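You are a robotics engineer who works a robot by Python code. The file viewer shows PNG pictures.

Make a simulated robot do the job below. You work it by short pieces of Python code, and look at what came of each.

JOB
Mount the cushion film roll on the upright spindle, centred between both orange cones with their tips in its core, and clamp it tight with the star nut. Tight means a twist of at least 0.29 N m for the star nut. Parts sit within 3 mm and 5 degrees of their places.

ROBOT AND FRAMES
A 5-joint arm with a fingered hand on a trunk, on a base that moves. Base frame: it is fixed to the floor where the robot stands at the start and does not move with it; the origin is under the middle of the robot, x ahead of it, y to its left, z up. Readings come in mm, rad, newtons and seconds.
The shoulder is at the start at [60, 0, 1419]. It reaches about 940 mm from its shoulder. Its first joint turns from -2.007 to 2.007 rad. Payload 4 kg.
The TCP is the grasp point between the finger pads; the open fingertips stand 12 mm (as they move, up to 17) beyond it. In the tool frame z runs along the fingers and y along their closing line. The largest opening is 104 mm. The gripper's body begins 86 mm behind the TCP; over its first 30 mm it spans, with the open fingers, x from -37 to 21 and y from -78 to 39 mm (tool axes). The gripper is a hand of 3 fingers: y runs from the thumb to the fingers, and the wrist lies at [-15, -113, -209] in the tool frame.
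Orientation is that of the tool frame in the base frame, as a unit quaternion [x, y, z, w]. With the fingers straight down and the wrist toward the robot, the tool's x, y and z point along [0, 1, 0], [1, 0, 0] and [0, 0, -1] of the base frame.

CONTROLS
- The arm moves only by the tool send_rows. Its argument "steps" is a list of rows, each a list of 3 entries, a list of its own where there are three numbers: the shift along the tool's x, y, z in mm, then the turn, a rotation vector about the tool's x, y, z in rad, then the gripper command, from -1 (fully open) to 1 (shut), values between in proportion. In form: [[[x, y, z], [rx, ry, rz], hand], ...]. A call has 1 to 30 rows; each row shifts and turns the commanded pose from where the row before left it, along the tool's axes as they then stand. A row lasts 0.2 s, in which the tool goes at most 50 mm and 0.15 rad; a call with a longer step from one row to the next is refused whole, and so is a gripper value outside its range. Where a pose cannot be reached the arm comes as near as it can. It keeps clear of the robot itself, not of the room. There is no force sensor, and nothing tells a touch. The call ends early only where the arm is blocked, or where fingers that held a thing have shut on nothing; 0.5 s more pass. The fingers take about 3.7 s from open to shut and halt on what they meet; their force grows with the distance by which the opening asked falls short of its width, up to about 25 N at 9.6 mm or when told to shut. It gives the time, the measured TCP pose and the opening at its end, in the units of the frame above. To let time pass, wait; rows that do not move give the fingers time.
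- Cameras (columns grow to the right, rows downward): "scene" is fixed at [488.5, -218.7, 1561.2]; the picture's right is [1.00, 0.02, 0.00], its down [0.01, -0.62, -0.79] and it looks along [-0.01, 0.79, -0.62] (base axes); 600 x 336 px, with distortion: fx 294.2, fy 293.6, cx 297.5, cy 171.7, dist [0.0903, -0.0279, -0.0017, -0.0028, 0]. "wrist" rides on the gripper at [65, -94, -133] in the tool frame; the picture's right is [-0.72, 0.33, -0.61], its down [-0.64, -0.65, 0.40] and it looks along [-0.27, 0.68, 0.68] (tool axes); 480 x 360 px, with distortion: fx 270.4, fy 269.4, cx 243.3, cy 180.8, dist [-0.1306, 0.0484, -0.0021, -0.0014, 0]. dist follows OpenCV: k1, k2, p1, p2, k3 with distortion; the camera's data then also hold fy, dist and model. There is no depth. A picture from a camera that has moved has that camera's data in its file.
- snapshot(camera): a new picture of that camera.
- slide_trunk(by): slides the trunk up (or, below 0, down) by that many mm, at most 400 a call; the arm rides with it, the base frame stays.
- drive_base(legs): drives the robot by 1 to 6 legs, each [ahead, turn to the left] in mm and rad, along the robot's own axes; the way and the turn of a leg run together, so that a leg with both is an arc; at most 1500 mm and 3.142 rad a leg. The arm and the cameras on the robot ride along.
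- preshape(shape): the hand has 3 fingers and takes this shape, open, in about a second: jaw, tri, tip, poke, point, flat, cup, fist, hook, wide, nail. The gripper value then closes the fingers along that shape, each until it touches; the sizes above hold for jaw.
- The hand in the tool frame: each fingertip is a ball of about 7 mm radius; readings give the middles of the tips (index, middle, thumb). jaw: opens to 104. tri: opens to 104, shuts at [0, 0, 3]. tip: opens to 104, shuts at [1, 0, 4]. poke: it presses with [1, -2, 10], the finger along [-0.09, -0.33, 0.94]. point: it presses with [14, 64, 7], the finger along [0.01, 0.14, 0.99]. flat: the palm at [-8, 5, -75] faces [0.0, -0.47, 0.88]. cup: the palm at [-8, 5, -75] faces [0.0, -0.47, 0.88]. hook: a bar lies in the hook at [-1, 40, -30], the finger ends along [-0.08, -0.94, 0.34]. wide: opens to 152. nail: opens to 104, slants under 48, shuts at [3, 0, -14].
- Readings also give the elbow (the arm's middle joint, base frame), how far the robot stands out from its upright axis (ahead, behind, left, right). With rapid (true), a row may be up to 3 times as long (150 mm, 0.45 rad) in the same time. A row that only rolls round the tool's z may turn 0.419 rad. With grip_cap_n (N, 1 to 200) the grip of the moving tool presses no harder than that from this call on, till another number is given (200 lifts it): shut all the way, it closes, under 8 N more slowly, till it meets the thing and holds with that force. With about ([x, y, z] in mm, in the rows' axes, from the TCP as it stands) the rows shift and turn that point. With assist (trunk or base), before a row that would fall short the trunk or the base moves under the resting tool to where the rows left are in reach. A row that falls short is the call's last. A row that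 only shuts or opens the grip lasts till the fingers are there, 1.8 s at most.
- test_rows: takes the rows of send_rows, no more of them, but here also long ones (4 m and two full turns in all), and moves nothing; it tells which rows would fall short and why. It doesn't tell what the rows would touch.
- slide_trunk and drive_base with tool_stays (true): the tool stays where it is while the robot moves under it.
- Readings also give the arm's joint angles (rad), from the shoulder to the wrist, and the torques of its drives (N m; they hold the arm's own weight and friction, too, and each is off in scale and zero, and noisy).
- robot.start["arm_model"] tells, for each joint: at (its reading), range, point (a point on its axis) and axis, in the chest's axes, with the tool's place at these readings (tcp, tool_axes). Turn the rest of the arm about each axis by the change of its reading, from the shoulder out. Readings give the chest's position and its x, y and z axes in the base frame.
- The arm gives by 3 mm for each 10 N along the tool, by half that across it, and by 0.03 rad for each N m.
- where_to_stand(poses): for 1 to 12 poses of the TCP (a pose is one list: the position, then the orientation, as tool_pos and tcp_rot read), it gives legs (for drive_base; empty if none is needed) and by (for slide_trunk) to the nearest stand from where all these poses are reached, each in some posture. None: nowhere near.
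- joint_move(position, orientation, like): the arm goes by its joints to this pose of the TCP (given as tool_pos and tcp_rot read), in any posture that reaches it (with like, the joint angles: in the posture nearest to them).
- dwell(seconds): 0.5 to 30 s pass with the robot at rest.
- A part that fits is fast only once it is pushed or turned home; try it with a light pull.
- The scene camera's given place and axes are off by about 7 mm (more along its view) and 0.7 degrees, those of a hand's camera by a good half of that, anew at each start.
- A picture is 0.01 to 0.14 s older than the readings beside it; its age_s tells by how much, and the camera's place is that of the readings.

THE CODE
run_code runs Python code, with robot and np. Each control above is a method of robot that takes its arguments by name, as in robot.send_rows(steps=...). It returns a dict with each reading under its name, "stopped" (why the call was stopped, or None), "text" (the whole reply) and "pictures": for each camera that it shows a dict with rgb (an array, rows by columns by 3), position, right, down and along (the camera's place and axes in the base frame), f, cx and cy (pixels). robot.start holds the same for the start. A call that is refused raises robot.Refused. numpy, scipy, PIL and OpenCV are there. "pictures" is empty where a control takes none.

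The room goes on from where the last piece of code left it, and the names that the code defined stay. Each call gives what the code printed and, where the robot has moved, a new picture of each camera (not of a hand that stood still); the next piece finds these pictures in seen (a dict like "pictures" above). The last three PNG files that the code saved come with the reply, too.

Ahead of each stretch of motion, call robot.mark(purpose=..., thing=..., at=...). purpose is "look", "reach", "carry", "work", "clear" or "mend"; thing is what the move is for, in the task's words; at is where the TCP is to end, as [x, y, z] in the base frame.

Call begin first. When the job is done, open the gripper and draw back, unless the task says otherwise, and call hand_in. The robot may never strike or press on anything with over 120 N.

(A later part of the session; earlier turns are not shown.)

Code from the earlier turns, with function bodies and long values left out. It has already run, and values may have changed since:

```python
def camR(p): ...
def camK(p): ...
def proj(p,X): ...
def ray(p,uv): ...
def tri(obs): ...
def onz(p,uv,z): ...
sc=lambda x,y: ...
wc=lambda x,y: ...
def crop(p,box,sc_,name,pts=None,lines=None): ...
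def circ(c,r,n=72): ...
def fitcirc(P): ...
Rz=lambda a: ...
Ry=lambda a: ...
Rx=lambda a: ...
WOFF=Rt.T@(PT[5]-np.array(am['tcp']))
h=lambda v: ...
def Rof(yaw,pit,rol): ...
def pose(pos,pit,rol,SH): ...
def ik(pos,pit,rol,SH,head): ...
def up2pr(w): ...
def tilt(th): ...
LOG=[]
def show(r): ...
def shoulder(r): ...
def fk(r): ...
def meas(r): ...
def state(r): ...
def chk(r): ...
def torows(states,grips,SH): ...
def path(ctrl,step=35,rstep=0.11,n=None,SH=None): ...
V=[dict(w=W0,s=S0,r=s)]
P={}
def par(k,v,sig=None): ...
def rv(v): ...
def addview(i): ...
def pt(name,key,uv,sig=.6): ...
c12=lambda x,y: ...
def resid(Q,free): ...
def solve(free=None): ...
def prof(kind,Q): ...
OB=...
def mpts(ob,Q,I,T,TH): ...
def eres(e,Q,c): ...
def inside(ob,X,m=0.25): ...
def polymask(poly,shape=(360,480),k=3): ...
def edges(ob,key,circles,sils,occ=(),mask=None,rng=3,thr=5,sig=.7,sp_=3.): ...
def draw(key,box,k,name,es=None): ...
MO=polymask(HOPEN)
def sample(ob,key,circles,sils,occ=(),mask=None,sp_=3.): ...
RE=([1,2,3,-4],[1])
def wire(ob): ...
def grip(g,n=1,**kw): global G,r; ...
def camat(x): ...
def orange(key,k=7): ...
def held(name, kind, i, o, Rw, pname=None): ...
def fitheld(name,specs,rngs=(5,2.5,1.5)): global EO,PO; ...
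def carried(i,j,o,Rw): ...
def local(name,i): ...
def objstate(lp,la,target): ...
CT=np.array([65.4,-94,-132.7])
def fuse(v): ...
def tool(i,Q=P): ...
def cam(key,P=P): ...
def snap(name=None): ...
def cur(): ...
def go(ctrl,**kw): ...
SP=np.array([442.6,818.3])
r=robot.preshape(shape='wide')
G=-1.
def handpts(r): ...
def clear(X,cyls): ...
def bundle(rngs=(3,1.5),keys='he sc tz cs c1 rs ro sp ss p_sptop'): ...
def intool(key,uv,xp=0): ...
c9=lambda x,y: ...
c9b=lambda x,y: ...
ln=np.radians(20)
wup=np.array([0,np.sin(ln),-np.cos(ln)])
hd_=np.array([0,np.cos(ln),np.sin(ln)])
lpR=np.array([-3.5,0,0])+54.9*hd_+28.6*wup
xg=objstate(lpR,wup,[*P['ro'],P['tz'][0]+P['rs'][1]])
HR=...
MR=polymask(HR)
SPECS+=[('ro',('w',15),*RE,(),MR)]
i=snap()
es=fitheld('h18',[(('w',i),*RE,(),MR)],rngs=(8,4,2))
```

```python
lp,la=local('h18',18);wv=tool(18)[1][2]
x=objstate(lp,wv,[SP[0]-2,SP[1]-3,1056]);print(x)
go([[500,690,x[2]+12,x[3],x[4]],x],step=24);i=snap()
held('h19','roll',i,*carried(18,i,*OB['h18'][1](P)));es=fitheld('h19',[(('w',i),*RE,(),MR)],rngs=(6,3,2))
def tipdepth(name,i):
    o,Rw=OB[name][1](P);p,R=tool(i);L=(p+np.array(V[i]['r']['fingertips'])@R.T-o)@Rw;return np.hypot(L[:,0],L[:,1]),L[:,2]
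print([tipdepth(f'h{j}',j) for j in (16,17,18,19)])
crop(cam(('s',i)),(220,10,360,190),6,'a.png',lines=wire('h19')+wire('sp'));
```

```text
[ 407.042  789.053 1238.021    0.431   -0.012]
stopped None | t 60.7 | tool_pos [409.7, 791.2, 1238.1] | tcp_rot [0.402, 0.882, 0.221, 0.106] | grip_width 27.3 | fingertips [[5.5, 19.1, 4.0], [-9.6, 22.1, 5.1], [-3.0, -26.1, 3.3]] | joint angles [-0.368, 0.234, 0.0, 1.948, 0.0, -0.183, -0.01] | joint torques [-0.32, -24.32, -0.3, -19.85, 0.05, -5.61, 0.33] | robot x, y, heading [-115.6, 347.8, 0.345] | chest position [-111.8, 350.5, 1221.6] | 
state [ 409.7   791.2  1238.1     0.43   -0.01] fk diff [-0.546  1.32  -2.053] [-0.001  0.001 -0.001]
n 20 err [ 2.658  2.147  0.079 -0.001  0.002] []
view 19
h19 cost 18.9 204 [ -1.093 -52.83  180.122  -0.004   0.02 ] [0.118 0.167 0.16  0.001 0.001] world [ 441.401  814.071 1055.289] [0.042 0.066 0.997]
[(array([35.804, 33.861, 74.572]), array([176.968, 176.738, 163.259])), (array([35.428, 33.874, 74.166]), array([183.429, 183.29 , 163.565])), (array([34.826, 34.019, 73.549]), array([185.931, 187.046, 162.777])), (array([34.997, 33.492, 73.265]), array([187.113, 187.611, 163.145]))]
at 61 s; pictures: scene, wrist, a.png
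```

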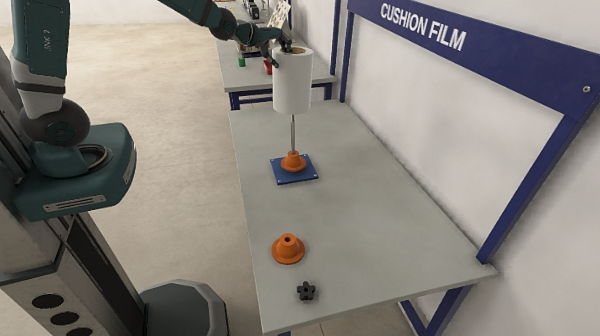

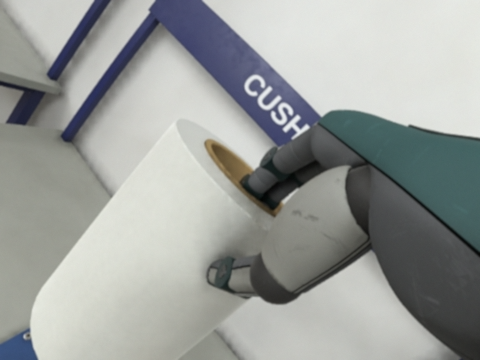

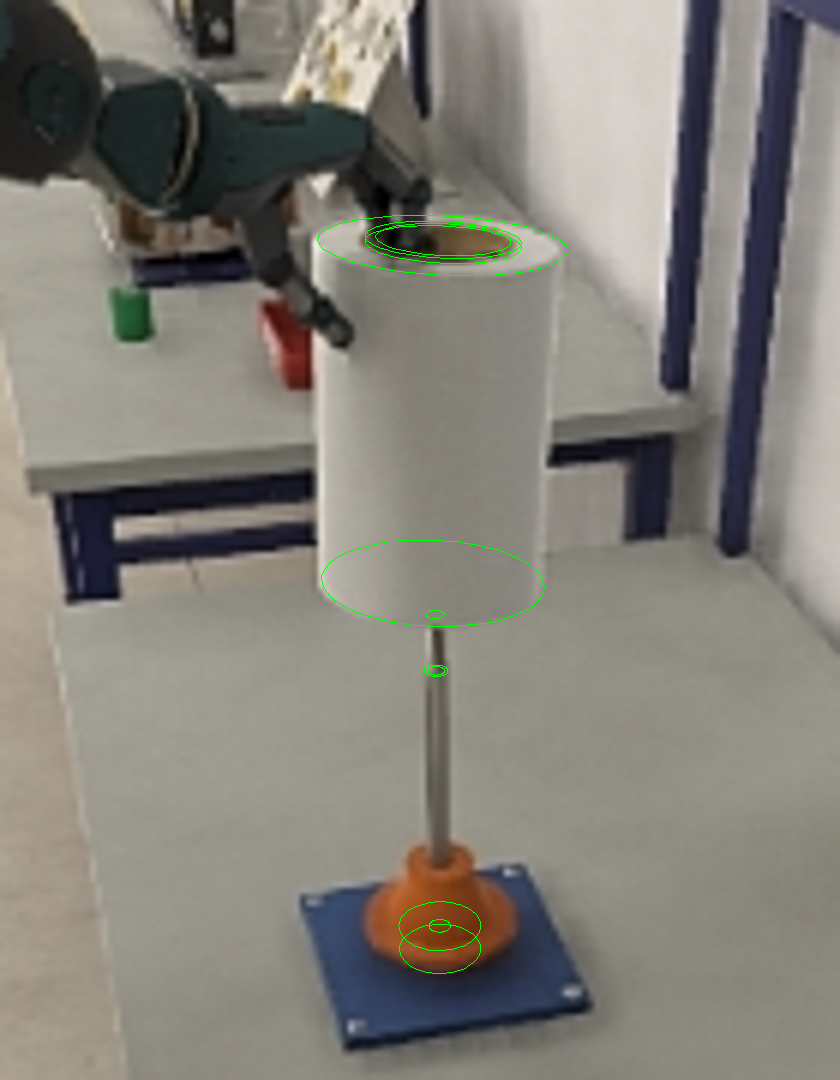

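```python
lp,la=local('h19',19);wv=tool(19)[1][2];wn=wv+.55*(la-wv)
x=objstate(lp+110*la,wn,[SP[0],SP[1],856+110]);print(x)
xm=(x+cur())/2;xm[3:]=cur()[3:]
go([xm,x],step=18);i=snap()
held('h20','roll',i,*carried(19,i,*OB['h19'][1](P)));es=fitheld('h20',[(('w',i),*RE,(),MR)],rngs=(6,3,2))
o,Rw=OB['h20'][1](P);print(o[:2]-SP,(o+203*Rw[:,2])[:2]-SP,tipdepth('h20',i))
crop(cam(('s',i)),(220,50,360,190),7,'a.png',lines=wire('h20')+wire('sp'));
```

```text
[ 404.542  784.97  1037.835    0.387    0.003]
stopped None | t 64.0 | tool_pos [403.2, 784.5, 1036.8] | tcp_rot [0.404, 0.875, 0.242, 0.109] | grip_width 27.4 | fingertips [[5.5, 19.1, 4.0], [-9.6, 22.1, 5.1], [-4.3, -26.7, 2.6]] | joint angles [-0.367, 0.653, 0.0, 2.072, 0.0, -0.766, 0.003] | joint torques [0.05, -26.43, -0.04, -14.57, 0.07, -5.74, 0.36] | robot x, y, heading [-115.6, 347.8, 0.345] | chest position [-111.9, 350.4, 1221.6] | 
state [ 403.2    784.5   1036.8      0.388    0.005] fk diff [-0.825  0.186 -0.721] [ 0.002  0.001 -0.001]
n 21 err [-1.342 -0.47  -1.035  0.     0.002] []
view 20
h20 cost 11.9 183 [ -3.092 -55.297 179.764  -0.01    0.013] [0.116 0.18  0.16  0.001 0.002] world [439.044 811.185 854.167] [0.022 0.046 0.999]
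[-3.556 -7.115] [0.983 2.193] (array([35.059, 33.579, 73.985]), array([187.81 , 188.183, 163.502]))
at 64 s; pictures: scene, wrist, a.png
```

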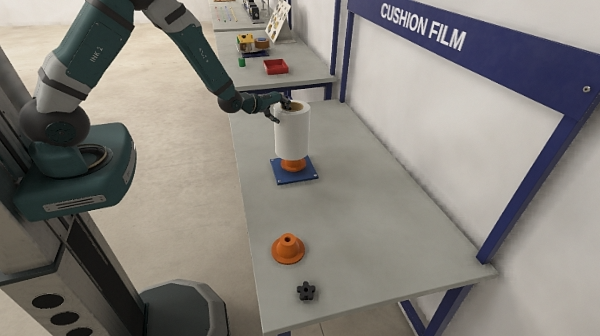

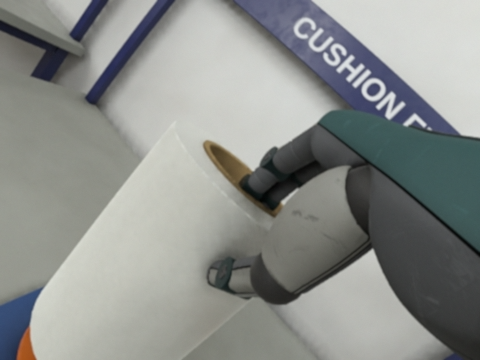

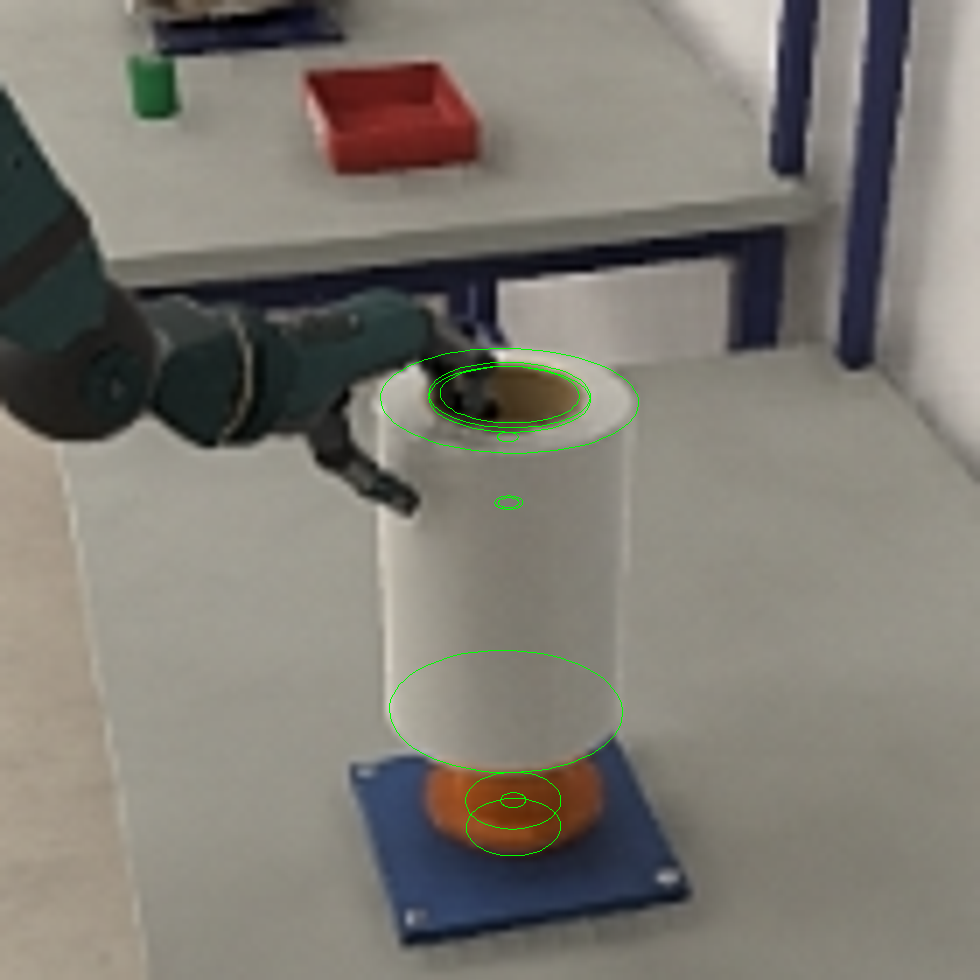

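```python
go([cur()+[-0.3,-0.8,-64,0,0]],step=7);i=snap('b.png')
held('h21','roll',i,*carried(20,i,*OB['h20'][1](P)));es=fitheld('h21',[(('w',i),[2,3,-4],[1],(),MR)],rngs=(8,4,2))
o,Rw=OB['h21'][1](P);print(o[:2]-SP,(o+203*Rw[:,2])[:2]-SP,tipdepth('h21',i))
crop(cam(('s',i)),(220,70,360,190),7,'a.png',lines=wire('h21')+wire('sp'));
```

```text
stopped None | t 66.7 | tool_pos [404.3, 783.7, 973.3] | tcp_rot [0.404, 0.874, 0.247, 0.112] | grip_width 26.9 | fingertips [[5.5, 19.1, 4.0], [-9.8, 20.2, 4.7], [-4.3, -26.7, 2.6]] | joint angles [-0.365, 0.829, 0.0, 2.023, 0.0, -0.906, 0.005] | joint torques [-0.01, -26.27, -0.15, -11.57, 0.05, -4.93, 0.28] | robot x, y, heading [-115.6, 347.8, 0.345] | chest position [-111.8, 350.5, 1221.6] | 
state [404.3   783.7   973.3     0.376   0.004] fk diff [-1.04  -0.219 -1.787] [-0.001  0.     0.001]
n 22 err [ 0.918  0.368  0.376 -0.012  0.   ] []
view 21
h21 cost 10.9 156 [ -0.134 -50.191 181.671   0.015  -0.032] [0.155 0.275 0.181 0.001 0.002] world [443.85  818.236 792.517] [-0.     0.005  1.   ]
[ 1.25  -0.064] [1.246 0.967] (array([34.573, 34.858, 74.241]), array([187.629, 187.488, 164.693]))
at 67 s; pictures: scene, wrist, b.png, a.png
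```

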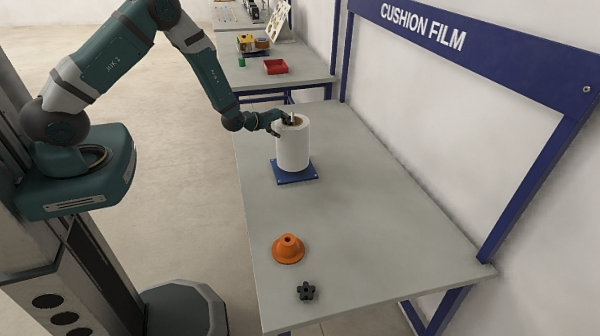

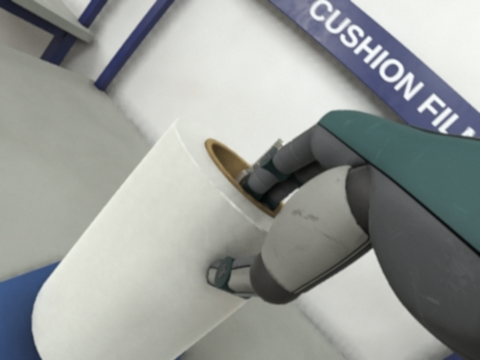

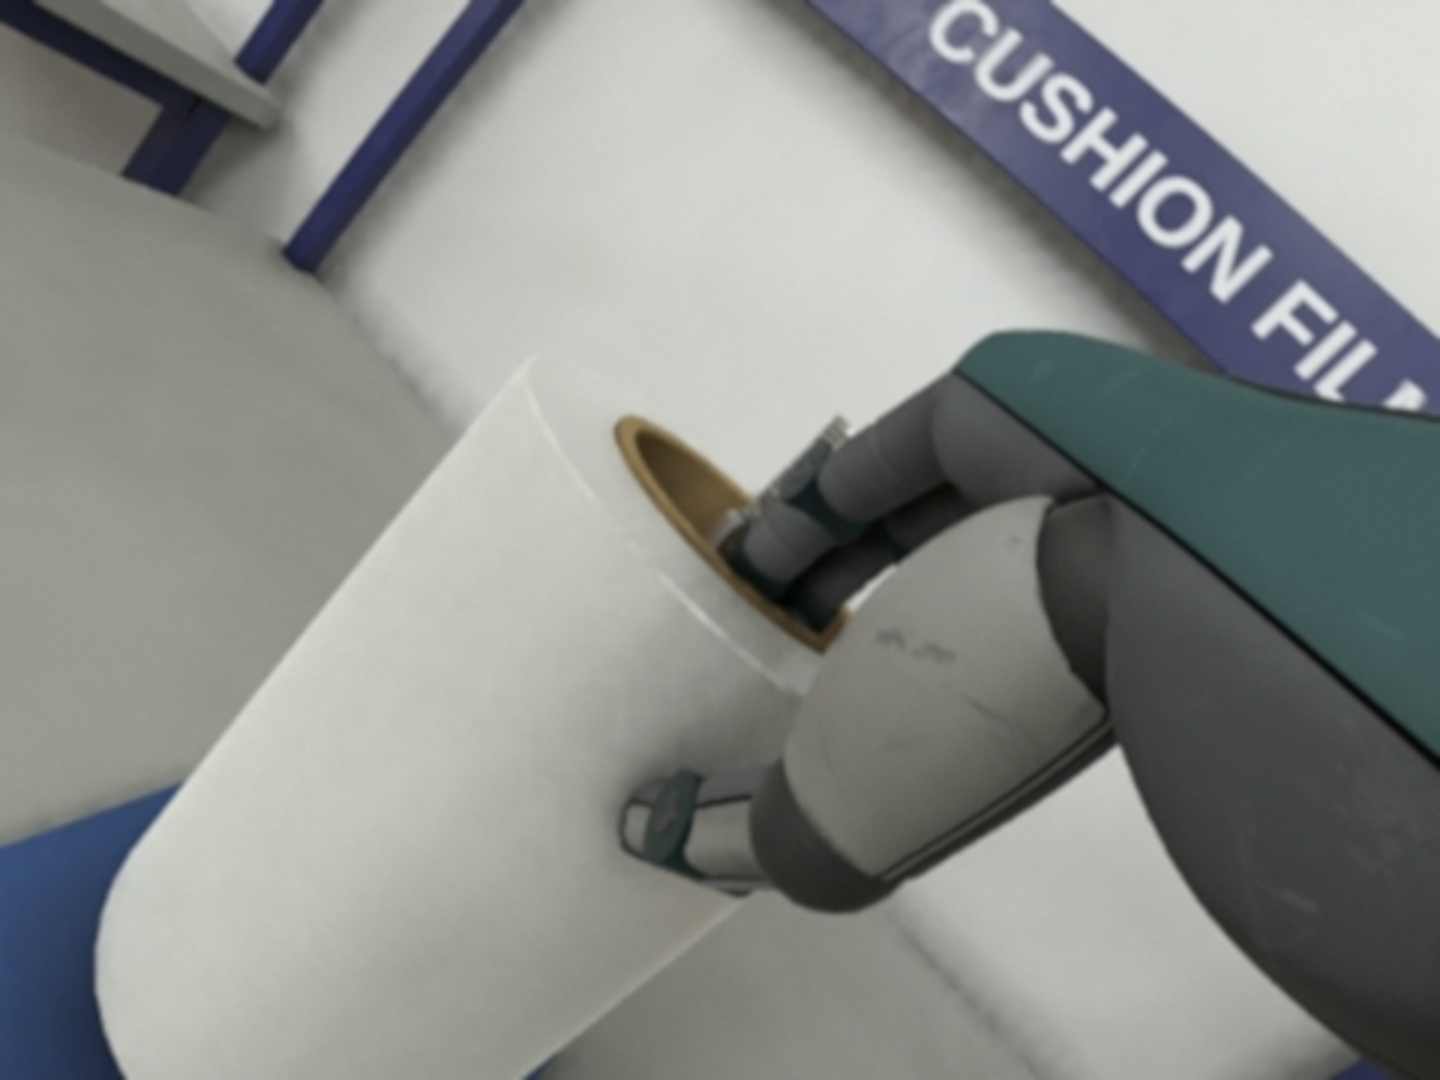

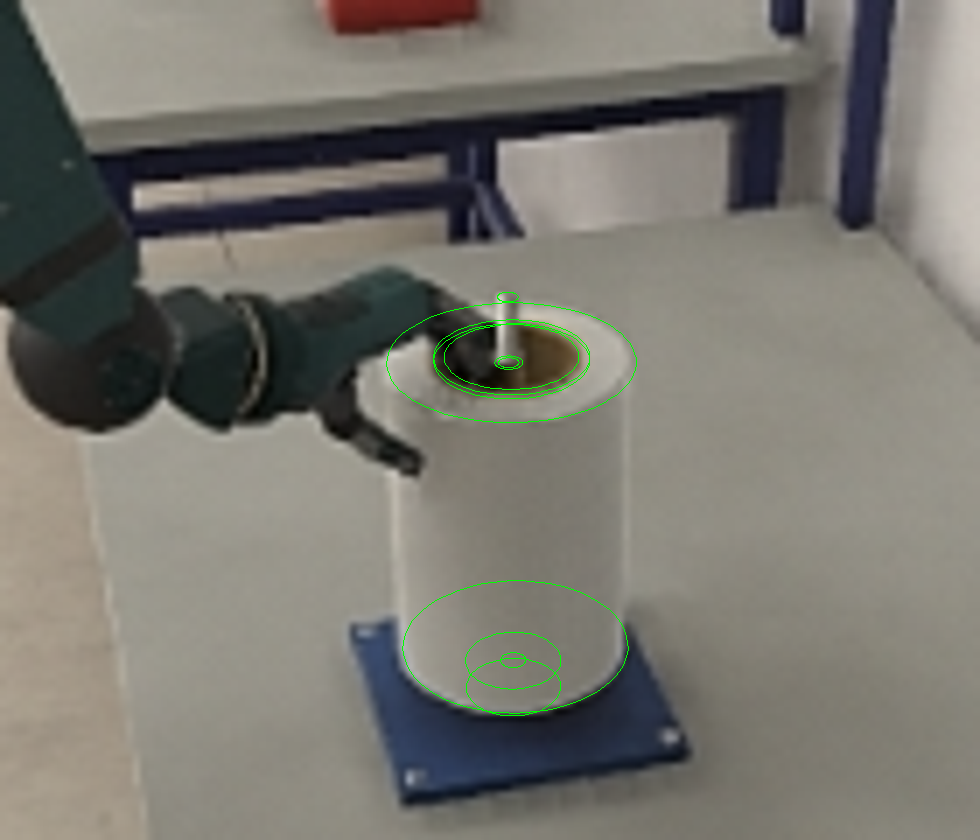

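```python
go([cur()+[0,0,-3.2,0,0]],n=2)
robot.mark(purpose='clear',thing='cushion film roll',at=[404,784,1020])
grip(0.39);i=snap('b.png')
held('h22','roll',i,*OB['h21'][1](P));es=fitheld('h22',[(('w',i),[2,3,-4],[1],(),MR)],rngs=(6,3,2))
o,Rw=OB['h22'][1](P);print(o[:2]-SP,(o+203*Rw[:,2])[:2]-SP,tipdepth('h22',i))
```

```text
stopped None | t 67.2 | tool_pos [404.2, 783.5, 972.8] | tcp_rot [0.404, 0.874, 0.248, 0.112] | grip_width 26.9 | fingertips [[5.5, 19.1, 4.0], [-9.8, 20.2, 4.7], [-4.3, -26.7, 2.6]] | joint angles [-0.367, 0.833, 0.0, 2.021, 0.0, -0.909, 0.005] | joint torques [-0.88, -23.5, 0.11, -9.6, 0.03, -3.82, 0.26] | robot x, y, heading [-115.6, 347.8, 0.345] | chest position [-112.1, 350.0, 1221.7] | 
state [404.2   783.5   972.8     0.374   0.005] fk diff [-0.253 -0.962 -1.241] [-0.     0.    -0.001]
n 23 err [-0.393 -0.497  2.347 -0.001  0.001] []
stopped None | t 69.2 | tool_pos [403.1, 784.3, 969.8] | tcp_rot [0.405, 0.875, 0.242, 0.11] | grip_width 46.8 | fingertips [[6.8, 31.3, 4.0], [-10.8, 29.6, 3.5], [-0.3, -30.8, 3.0]] | joint angles [-0.365, 0.84, 0.0, 2.011, 0.0, -0.894, 0.003] | joint torques [-0.33, -17.12, -0.15, -5.19, 0.05, -1.0, 0.09] | robot x, y, heading [-115.6, 347.8, 0.345] | chest position [-114.7, 349.7, 1221.9] | 
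state [403.1   784.3   969.8     0.387   0.004] fk diff [-0.298  0.457 -0.479] [-0.     0.001 -0.001]
view 22
h22 cost 11.6 165 [  0.806 -46.152 179.039   0.007   0.006] [0.156 0.259 0.168 0.001 0.002] world [442.38  818.753 791.915] [0.009 0.004 1.   ]
[-0.22   0.453] [1.645 1.276] (array([25.671, 29.201, 78.555]), array([189.775, 189.299, 158.29 ]))
at 69 s; pictures: scene, wrist, b.png
```

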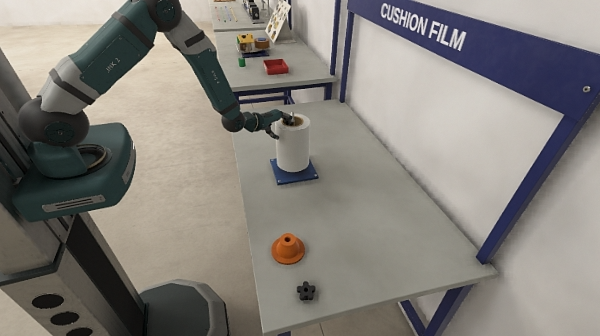

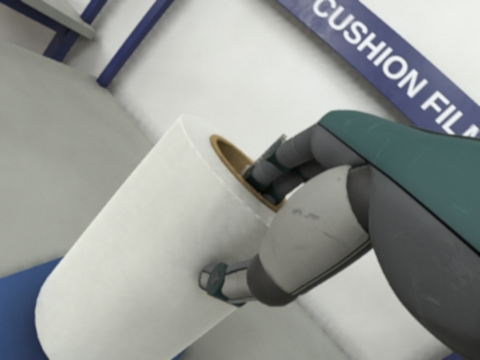

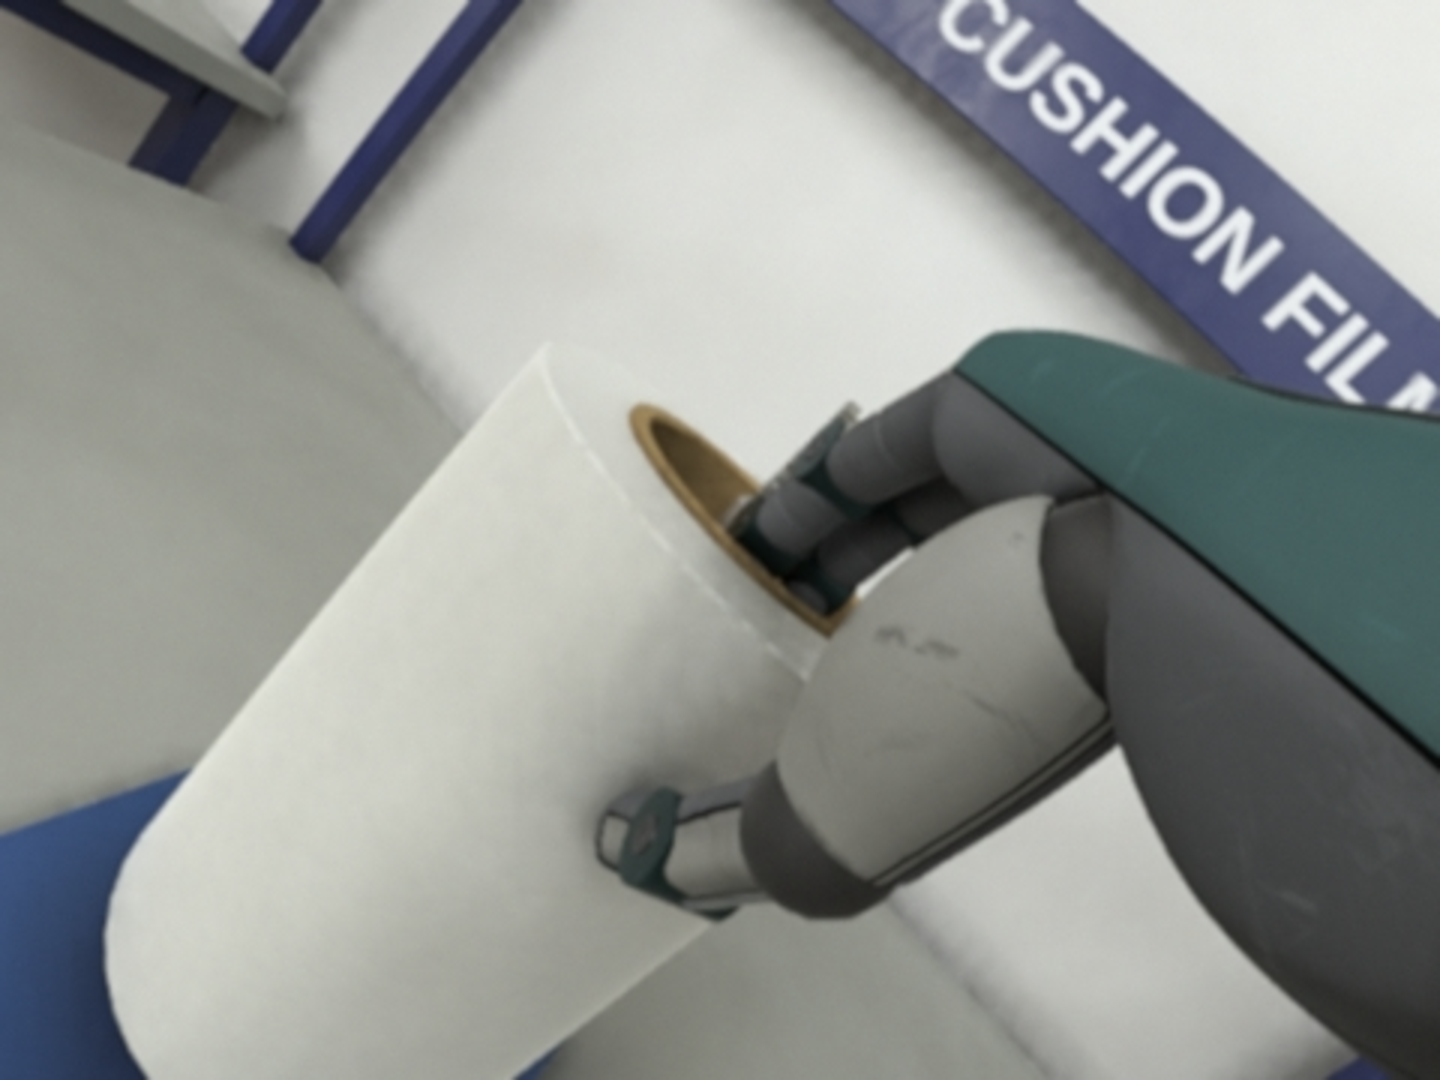

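```python
E1=[onz(cam(('w',0)),wc(*u),751) for u in [(2,457),(300,775),(578,1075)]];print(E1)
ed=(E1[0]-E1[2]);ed/=np.linalg.norm(ed);nn=np.array([ed[1],-ed[0],0]);print('cone from edge',(np.r_[P['c1'],751]-E1[1])@nn)
w178=tilt(178);lpC=np.array([0,-0.5,2.8])-28.5*w178
xg=objstate(lpC,w178,[*P['c1'],751]);print(xg);SH,hd=shoulder(r);Rg=pose(xg[:3],xg[3],xg[4],SH)[0]
# camera body and stalk from two scene views
c8=lambda x,y,o:(o[0]+(x+.5)/8-.5,o[1]+(y+.5)/8-.5)
for nm,u in [('lens',CT),('body',[70,-105,-144]),('stalk',[30,-75,-150]),('x24a',[24,10,-60]),('x24b',[24,-50,-129]),('wrist',WOFF)]:
    W=xg[:3]+Rg@np.array(u);print(nm,'beyond edge',-(W-E1[1])@nn,'over top',W[2]-751)
c0=cur();xa=xg+[0,0,95,0,0]
C=[c0+[0,0,30,0,0],c0+[-2,-2,60,0,0],[330,620,1020,0.25,-0.5],xa+[-15,30,30,0,0],xa]
X=go(C,test=True,step=28);CY={'sp':(*SP,6,1033),'roll':(*SP,70.5,995),'c1':(*P['c1'],40,807)}
print(clear(X[4:],CY));print(X[:7]);print(ik(xg[:3],xg[3],xg[4],SH,hd))
X=go(C+[xg],test=True,step=35)
p,R=tool(2);crop(cam(('s',2)),(230,80,380,180),8,'c.png',pts=p+np.array([CT,[70,-105,-144],[30,-75,-150],[-15,-60,-138]])@R.T);
```

```text
[array([287.842, 480.152, 751.   ]), array([347.105, 293.509, 751.   ]), array([386.864, 130.023, 751.   ])]
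cone from edge 112.95567795602878
[436.614 386.382 779.598   0.028  -1.55 ]
lens beyond edge 49.442189568183586 over top -32.131278283859956
body beyond edge 65.3008952102256 over top -36.3341117754095
stalk beyond edge 46.56608133284644 over top 3.850918285569378
x24a beyond edge -77.10657232102683 over top 6.706308544458807
x24b beyond edge 13.830759522478628 over top 9.114373816931447
wrist beyond edge 114.03884059951528 over top 50.95781080300458
21 every row is in reach
fingertips at the last pose, as now bent (base frame): [[454.0, 410.0, 870.0], [455.0, 409.0, 887.0], [422.0, 358.0, 876.0]]
{'sp': (41.3, 0, 0), 'roll': (32.1, 0, 12), 'c1': (50.6, 17, 2)}
[[ 403.659  783.854  969.308    0.387    0.004]
 [ 403.634  783.829  978.48     0.387    0.004]
 [ 403.38   783.575  996.818    0.387    0.004]
 [ 399.675  776.693 1020.886    0.382   -0.014]
 [ 388.542  752.034 1025.287    0.362   -0.089]
 [ 377.35   726.908 1025.683    0.34    -0.167]
 [ 366.205  701.773 1024.702    0.319   -0.245]]
(array([ 0.237,  1.672,  0.   ,  1.787,  0.   , -1.86 , -1.55 ]), np.float64(493.3612893939097))
22 every row is in reach
fingertips at the last pose, as now bent (base frame): [[454.0, 409.0, 775.0], [455.0, 409.0, 792.0], [422.0, 358.0, 781.0]]
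at 69 s; pictures: scene, wrist, c.png
```

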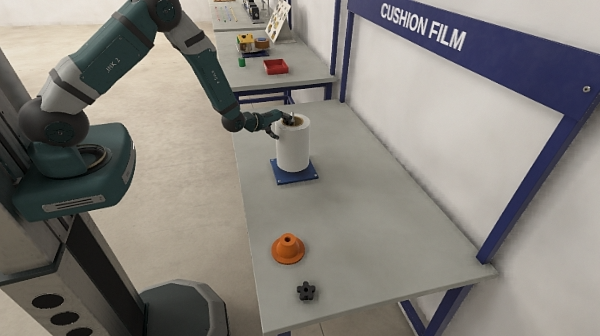

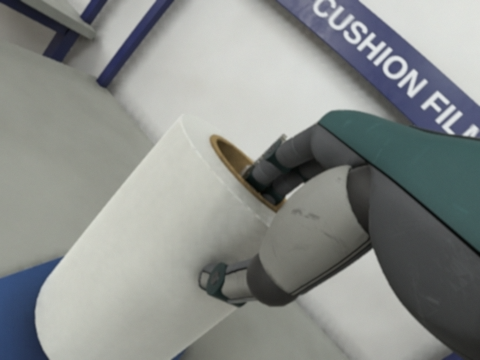

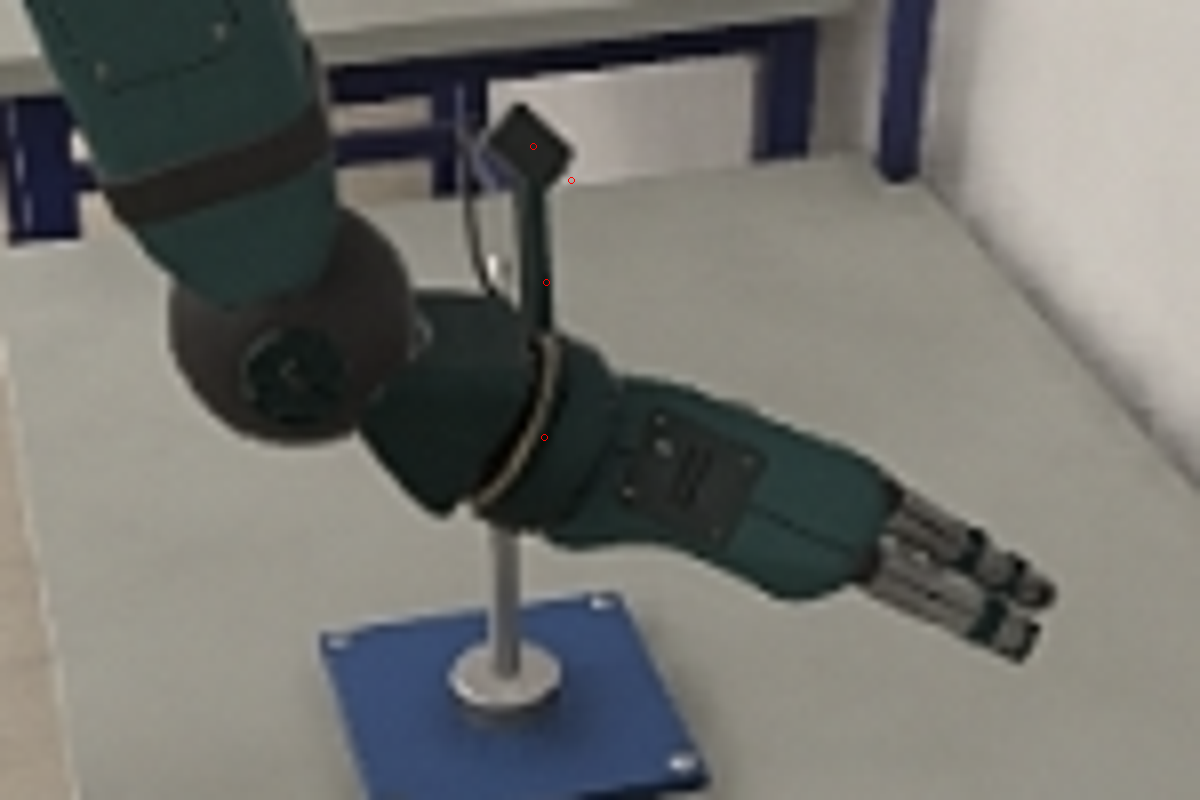

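```python
def run(X,g=None,test=False,**kw):
    global r,G
    SH,hd=shoulder(r);n=len(X)-1;g=G if g is None else g;g=list(np.atleast_1d(g));g=(g+[g[-1]]*n)[:n]
    rows=torows(X,g,SH)
    if test: print(len(rows),robot.test_rows(steps=rows)['text']);return X
    r=robot.send_rows(steps=rows,**kw);G=float(g[-1]);LOG.append(r);show(r);print('n',len(LOG)-1,'now',cur(),'err',cur()-X[-1]);return X
def go(ctrl,g=None,step=35,rstep=0.11,n=None,**kw):
    return run(path([cur()]+[np.array(c,float) for c in ctrl],step,rstep,n,shoulder(r)[0]),g,**kw)
robot.mark(purpose='reach',thing='upper orange cone',at=[float(v) for v in xg[:3].round()])
go(C,g=[0.34]*4+[-0.25],step=25);i=snap('b.png');addview(i)
crop(cam(('w',i)),(0,0,480,360),3,'b.png',lines=wire('c1')+[np.linspace(E1[0],E1[1],30)]);
```

```text
stopped None | t 74.2 | tool_pos [435.3, 386.2, 875.9] | tcp_rot [0.192, 0.694, -0.186, 0.669] | grip_width 94.0 | fingertips [[6.0, 55.3, 3.7], [-10.6, 54.1, 3.8], [0.2, -56.2, 3.1]] | joint angles [0.237, 1.388, 0.0, 2.094, 0.0, -1.883, -1.552] | joint torques [0.04, -14.8, -0.32, -0.79, -0.02, -1.14, -0.01] | robot x, y, heading [-115.6, 347.8, 0.345] | chest position [-114.8, 349.5, 1221.9] | 
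n 25 now [435.154 386.201 876.659   0.029  -1.551] err [-1.461 -0.181  2.061  0.001 -0.001]
view 23
at 74 s; pictures: scene, wrist, b.png
```

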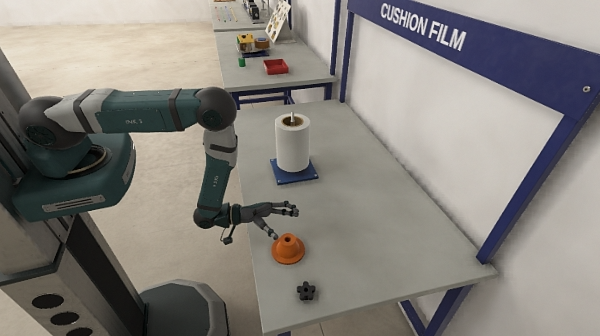

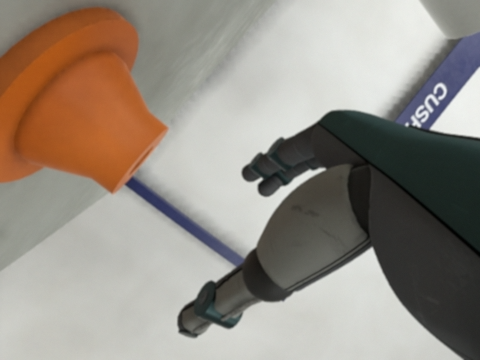

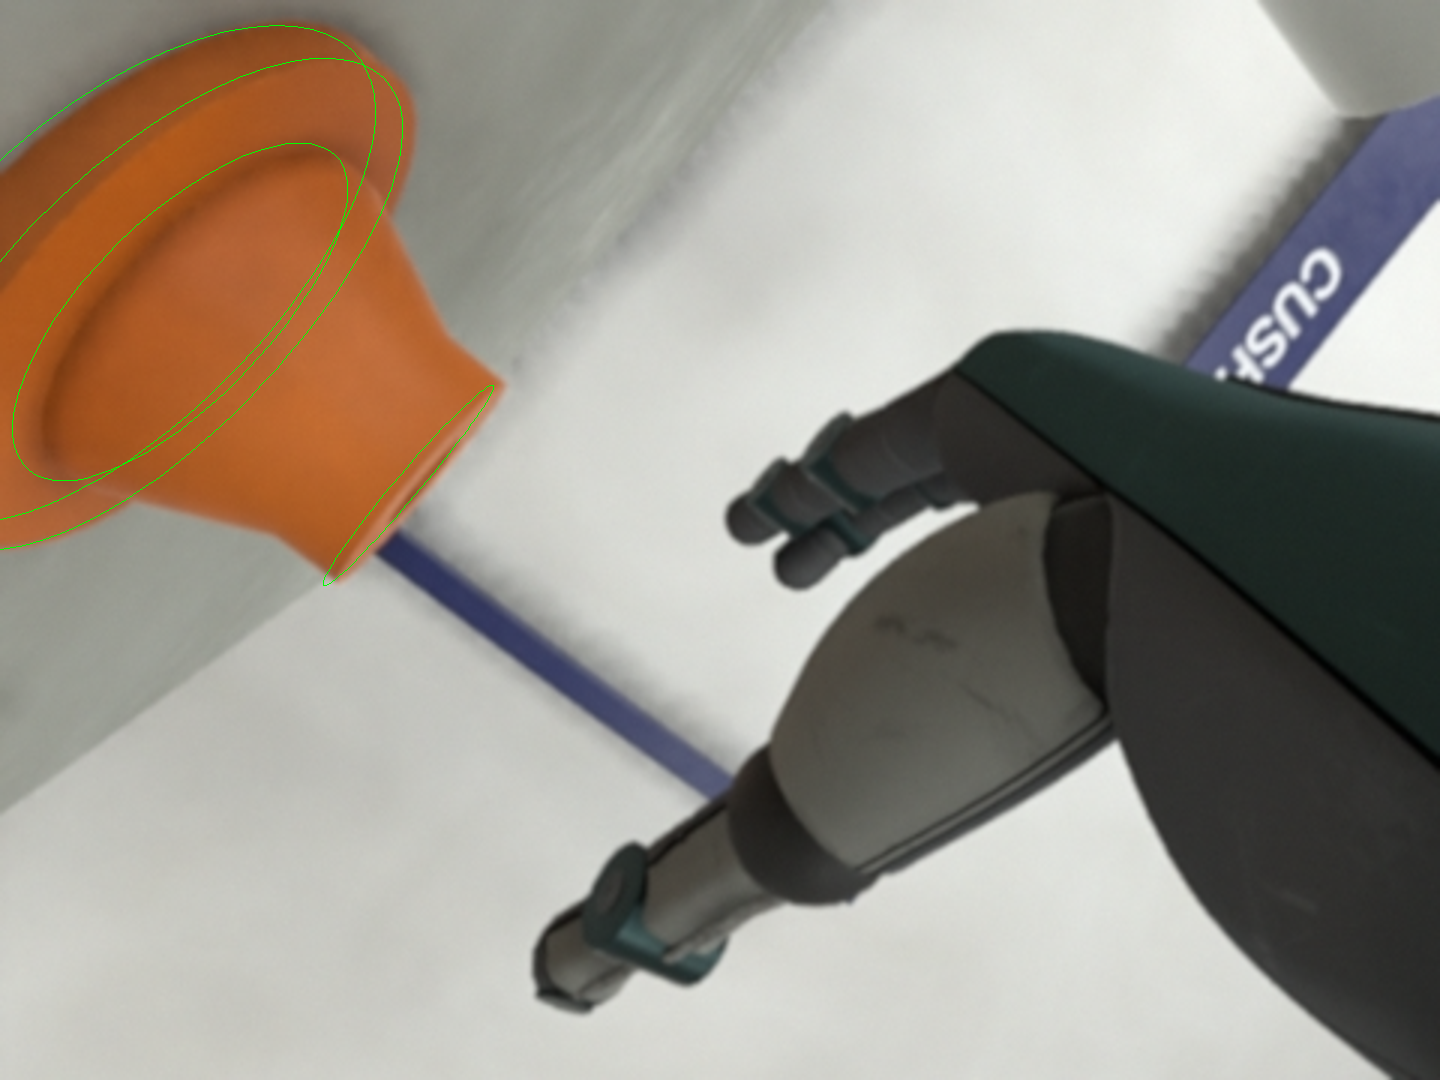

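```python
_prof=prof
def prof(kind,Q):
    if kind=='cone':
        a=Q['cs'];return np.array([[0,0],[a[0],0],[a[0],a[1]],[a[2],a[1]],[a[3],a[5]],[a[3],a[4]],[0,a[4]]])
    return _prof(kind,Q)
par('cs',[55,7.5,39.5,25,55.3,40],[5,4,5,5,8,5]);CE=([1,-2,5],[3,4])
SPECS=[(a[0],a[1],*CE,*a[4:]) if a[0] in('c1','c2') else a for a in SPECS]
SPECS+=[('c1',('w',23),[1,-2,-5],[3,4],(),MO)]
bundle((5,2.5,1.5),'he sc v23 tz cs c1 rs ro sp ss p_sptop p_nut')
draw(('w',23),(0,0,200,210),5,'a.png')
```

```text
435.9789056396367 2415
308.67561164522124 2425
253.34698822252537 2378
he [ 1.415  3.613  2.345 -0.003 -0.008 -0.005] [0.445 0.479 0.877 0.001 0.001 0.001]
sc [-5.278  3.186  0.172  0.001  0.003  0.   ] [2.24  2.023 1.594 0.002 0.002 0.002]
v23 [ 0.033 -0.187 -0.005  0.     0.    -0.   ] [0.397 0.43  0.443 0.001 0.001 0.001]
tz [751.319] [0.481]
cs [54.703  7.613 40.242 24.79  55.405 40.712] [0.123 0.194 0.23  0.069 0.178 0.453]
c1 [437.485 385.338] [0.909 0.416]
rs [ 70.281 203.341  44.073  38.      2.194] [0.117 0.383 0.112 1.    0.13 ]
ro [710.379 341.383] [0.856 0.402]
sp [441.133 819.29 ] [1.046 0.686]
ss [ 30.044  31.489   7.871 240.991   5.77  281.458  10.   ] [ 0.183  0.771  0.049 10.     0.125  0.803  3.   ]
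p_sptop [ 440.921  819.005 1032.037] [1.773 1.835 1.241]
p_nut [495.894 235.277 775.096] [1.206 0.771 1.045]
at 74 s; pictures: a.png
```

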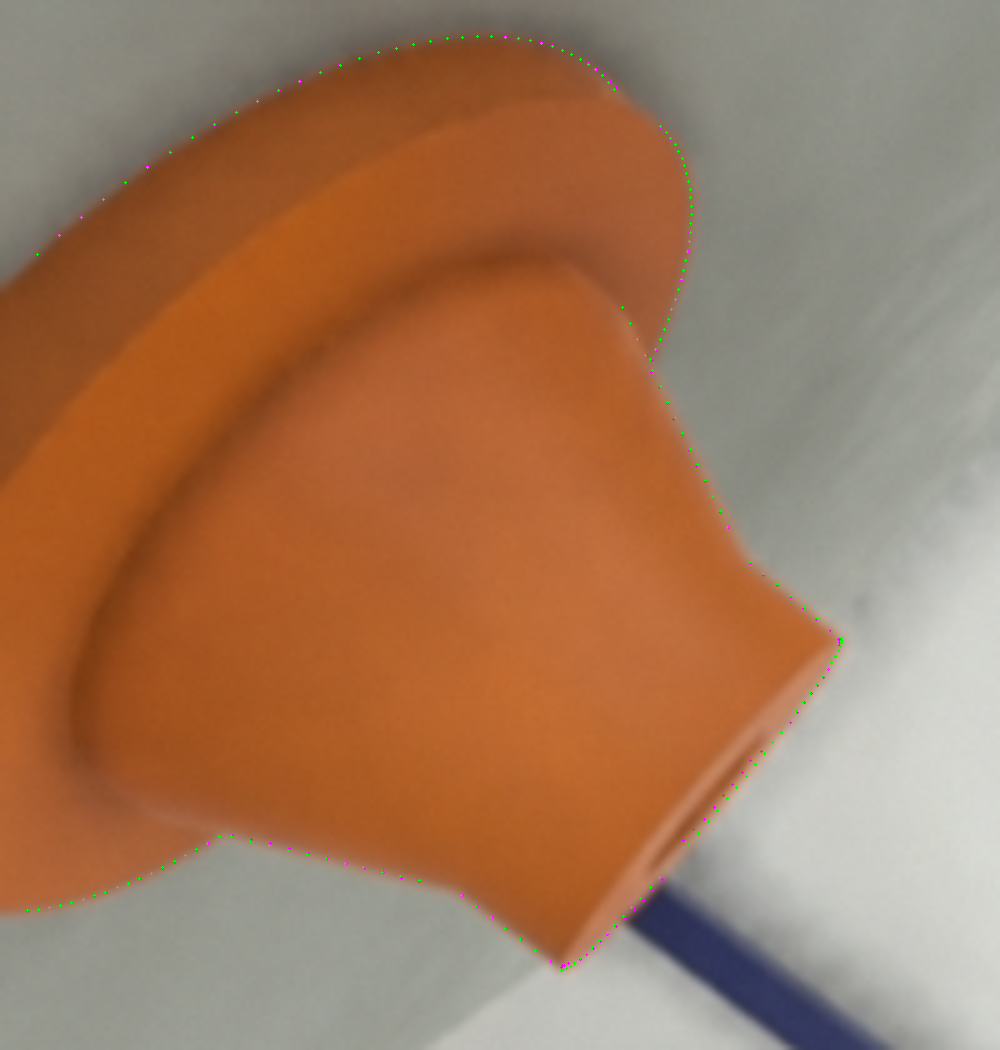

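```python
w179=tilt(179);lpC=np.array([0,-0.3,3.4])-34.5*w179
xg=objstate(lpC,w179,[*P['c1'],751.3]);print(xg)
go([xg+[0,0,60,0,0],xg],g=-0.12,step=16);i=snap()
crop(cam(('s',i)),(190,180,330,310),8,'a.png')
if r['stopped'] is None and np.abs((cur()-xg)[:3]).max()<2.5:
    grip(1,grip_cap_n=12);i=snap()
    if r['grip_width']>40:
        robot.mark(purpose='carry',thing='upper orange cone',at=[441,816,1020])
        go([cur()+[0,0,70,0,0]],step=14);i=snap('b.png')
```

```text
[434.72  387.339 785.859   0.014  -1.56 ]
stopped None | t 76.1 | tool_pos [434.6, 386.2, 784.8] | tcp_rot [0.19, 0.686, -0.189, 0.676] | grip_width 85.2 | fingertips [[5.5, 49.1, 4.1], [-11.4, 50.6, 3.7], [0.2, -50.3, 2.4]] | joint angles [0.237, 1.667, 0.0, 1.801, 0.0, -1.887, -1.564] | joint torques [-0.22, -15.94, -0.16, -0.13, 0.04, -0.95, 0.1] | robot x, y, heading [-115.6, 347.8, 0.345] | chest position [-114.8, 349.5, 1221.9] | 
n 26 now [434.325 386.083 785.513   0.011  -1.564] err [-0.395 -1.255 -0.346 -0.003 -0.004]
view 24
stopped None | t 78.2 | tool_pos [434.6, 386.4, 785.3] | tcp_rot [0.19, 0.688, -0.188, 0.675] | grip_width 55.6 | fingertips [[5.8, 37.3, 3.6], [-12.5, 33.4, 3.7], [-0.2, -34.6, 3.0]] | joint angles [0.236, 1.665, 0.0, 1.805, 0.0, -1.885, -1.564] | joint torques [-0.06, -14.79, 0.11, -0.26, 0.06, -0.8, 0.07] | robot x, y, heading [-115.6, 347.8, 0.345] | chest position [-114.9, 349.5, 1221.9] | 
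state [434.6   386.4   785.3     0.016  -1.562] fk diff [ 1.429  0.066 -1.175] [ 0.002  0.002 -0.001]
view 25
stopped None | t 80.2 | tool_pos [435.3, 387.2, 856.1] | tcp_rot [0.189, 0.687, -0.188, 0.676] | grip_width 54.7 | fingertips [[5.8, 37.3, 3.6], [-10.2, 33.5, 4.2], [0.9, -34.7, 2.9]] | joint angles [0.236, 1.461, 0.0, 2.025, 0.0, -1.901, -1.562] | joint torques [-0.13, -15.47, -0.41, -1.09, 0.03, -1.48, -0.1] | robot x, y, heading [-115.6, 347.8, 0.345] | chest position [-114.7, 349.4, 1221.9] | 
n 28 now [435.124 386.889 856.407   0.014  -1.563] err [ 0.95   0.755  0.467 -0.    -0.   ]
view 26
at 80 s; pictures: scene, wrist, a.png, b.png
```

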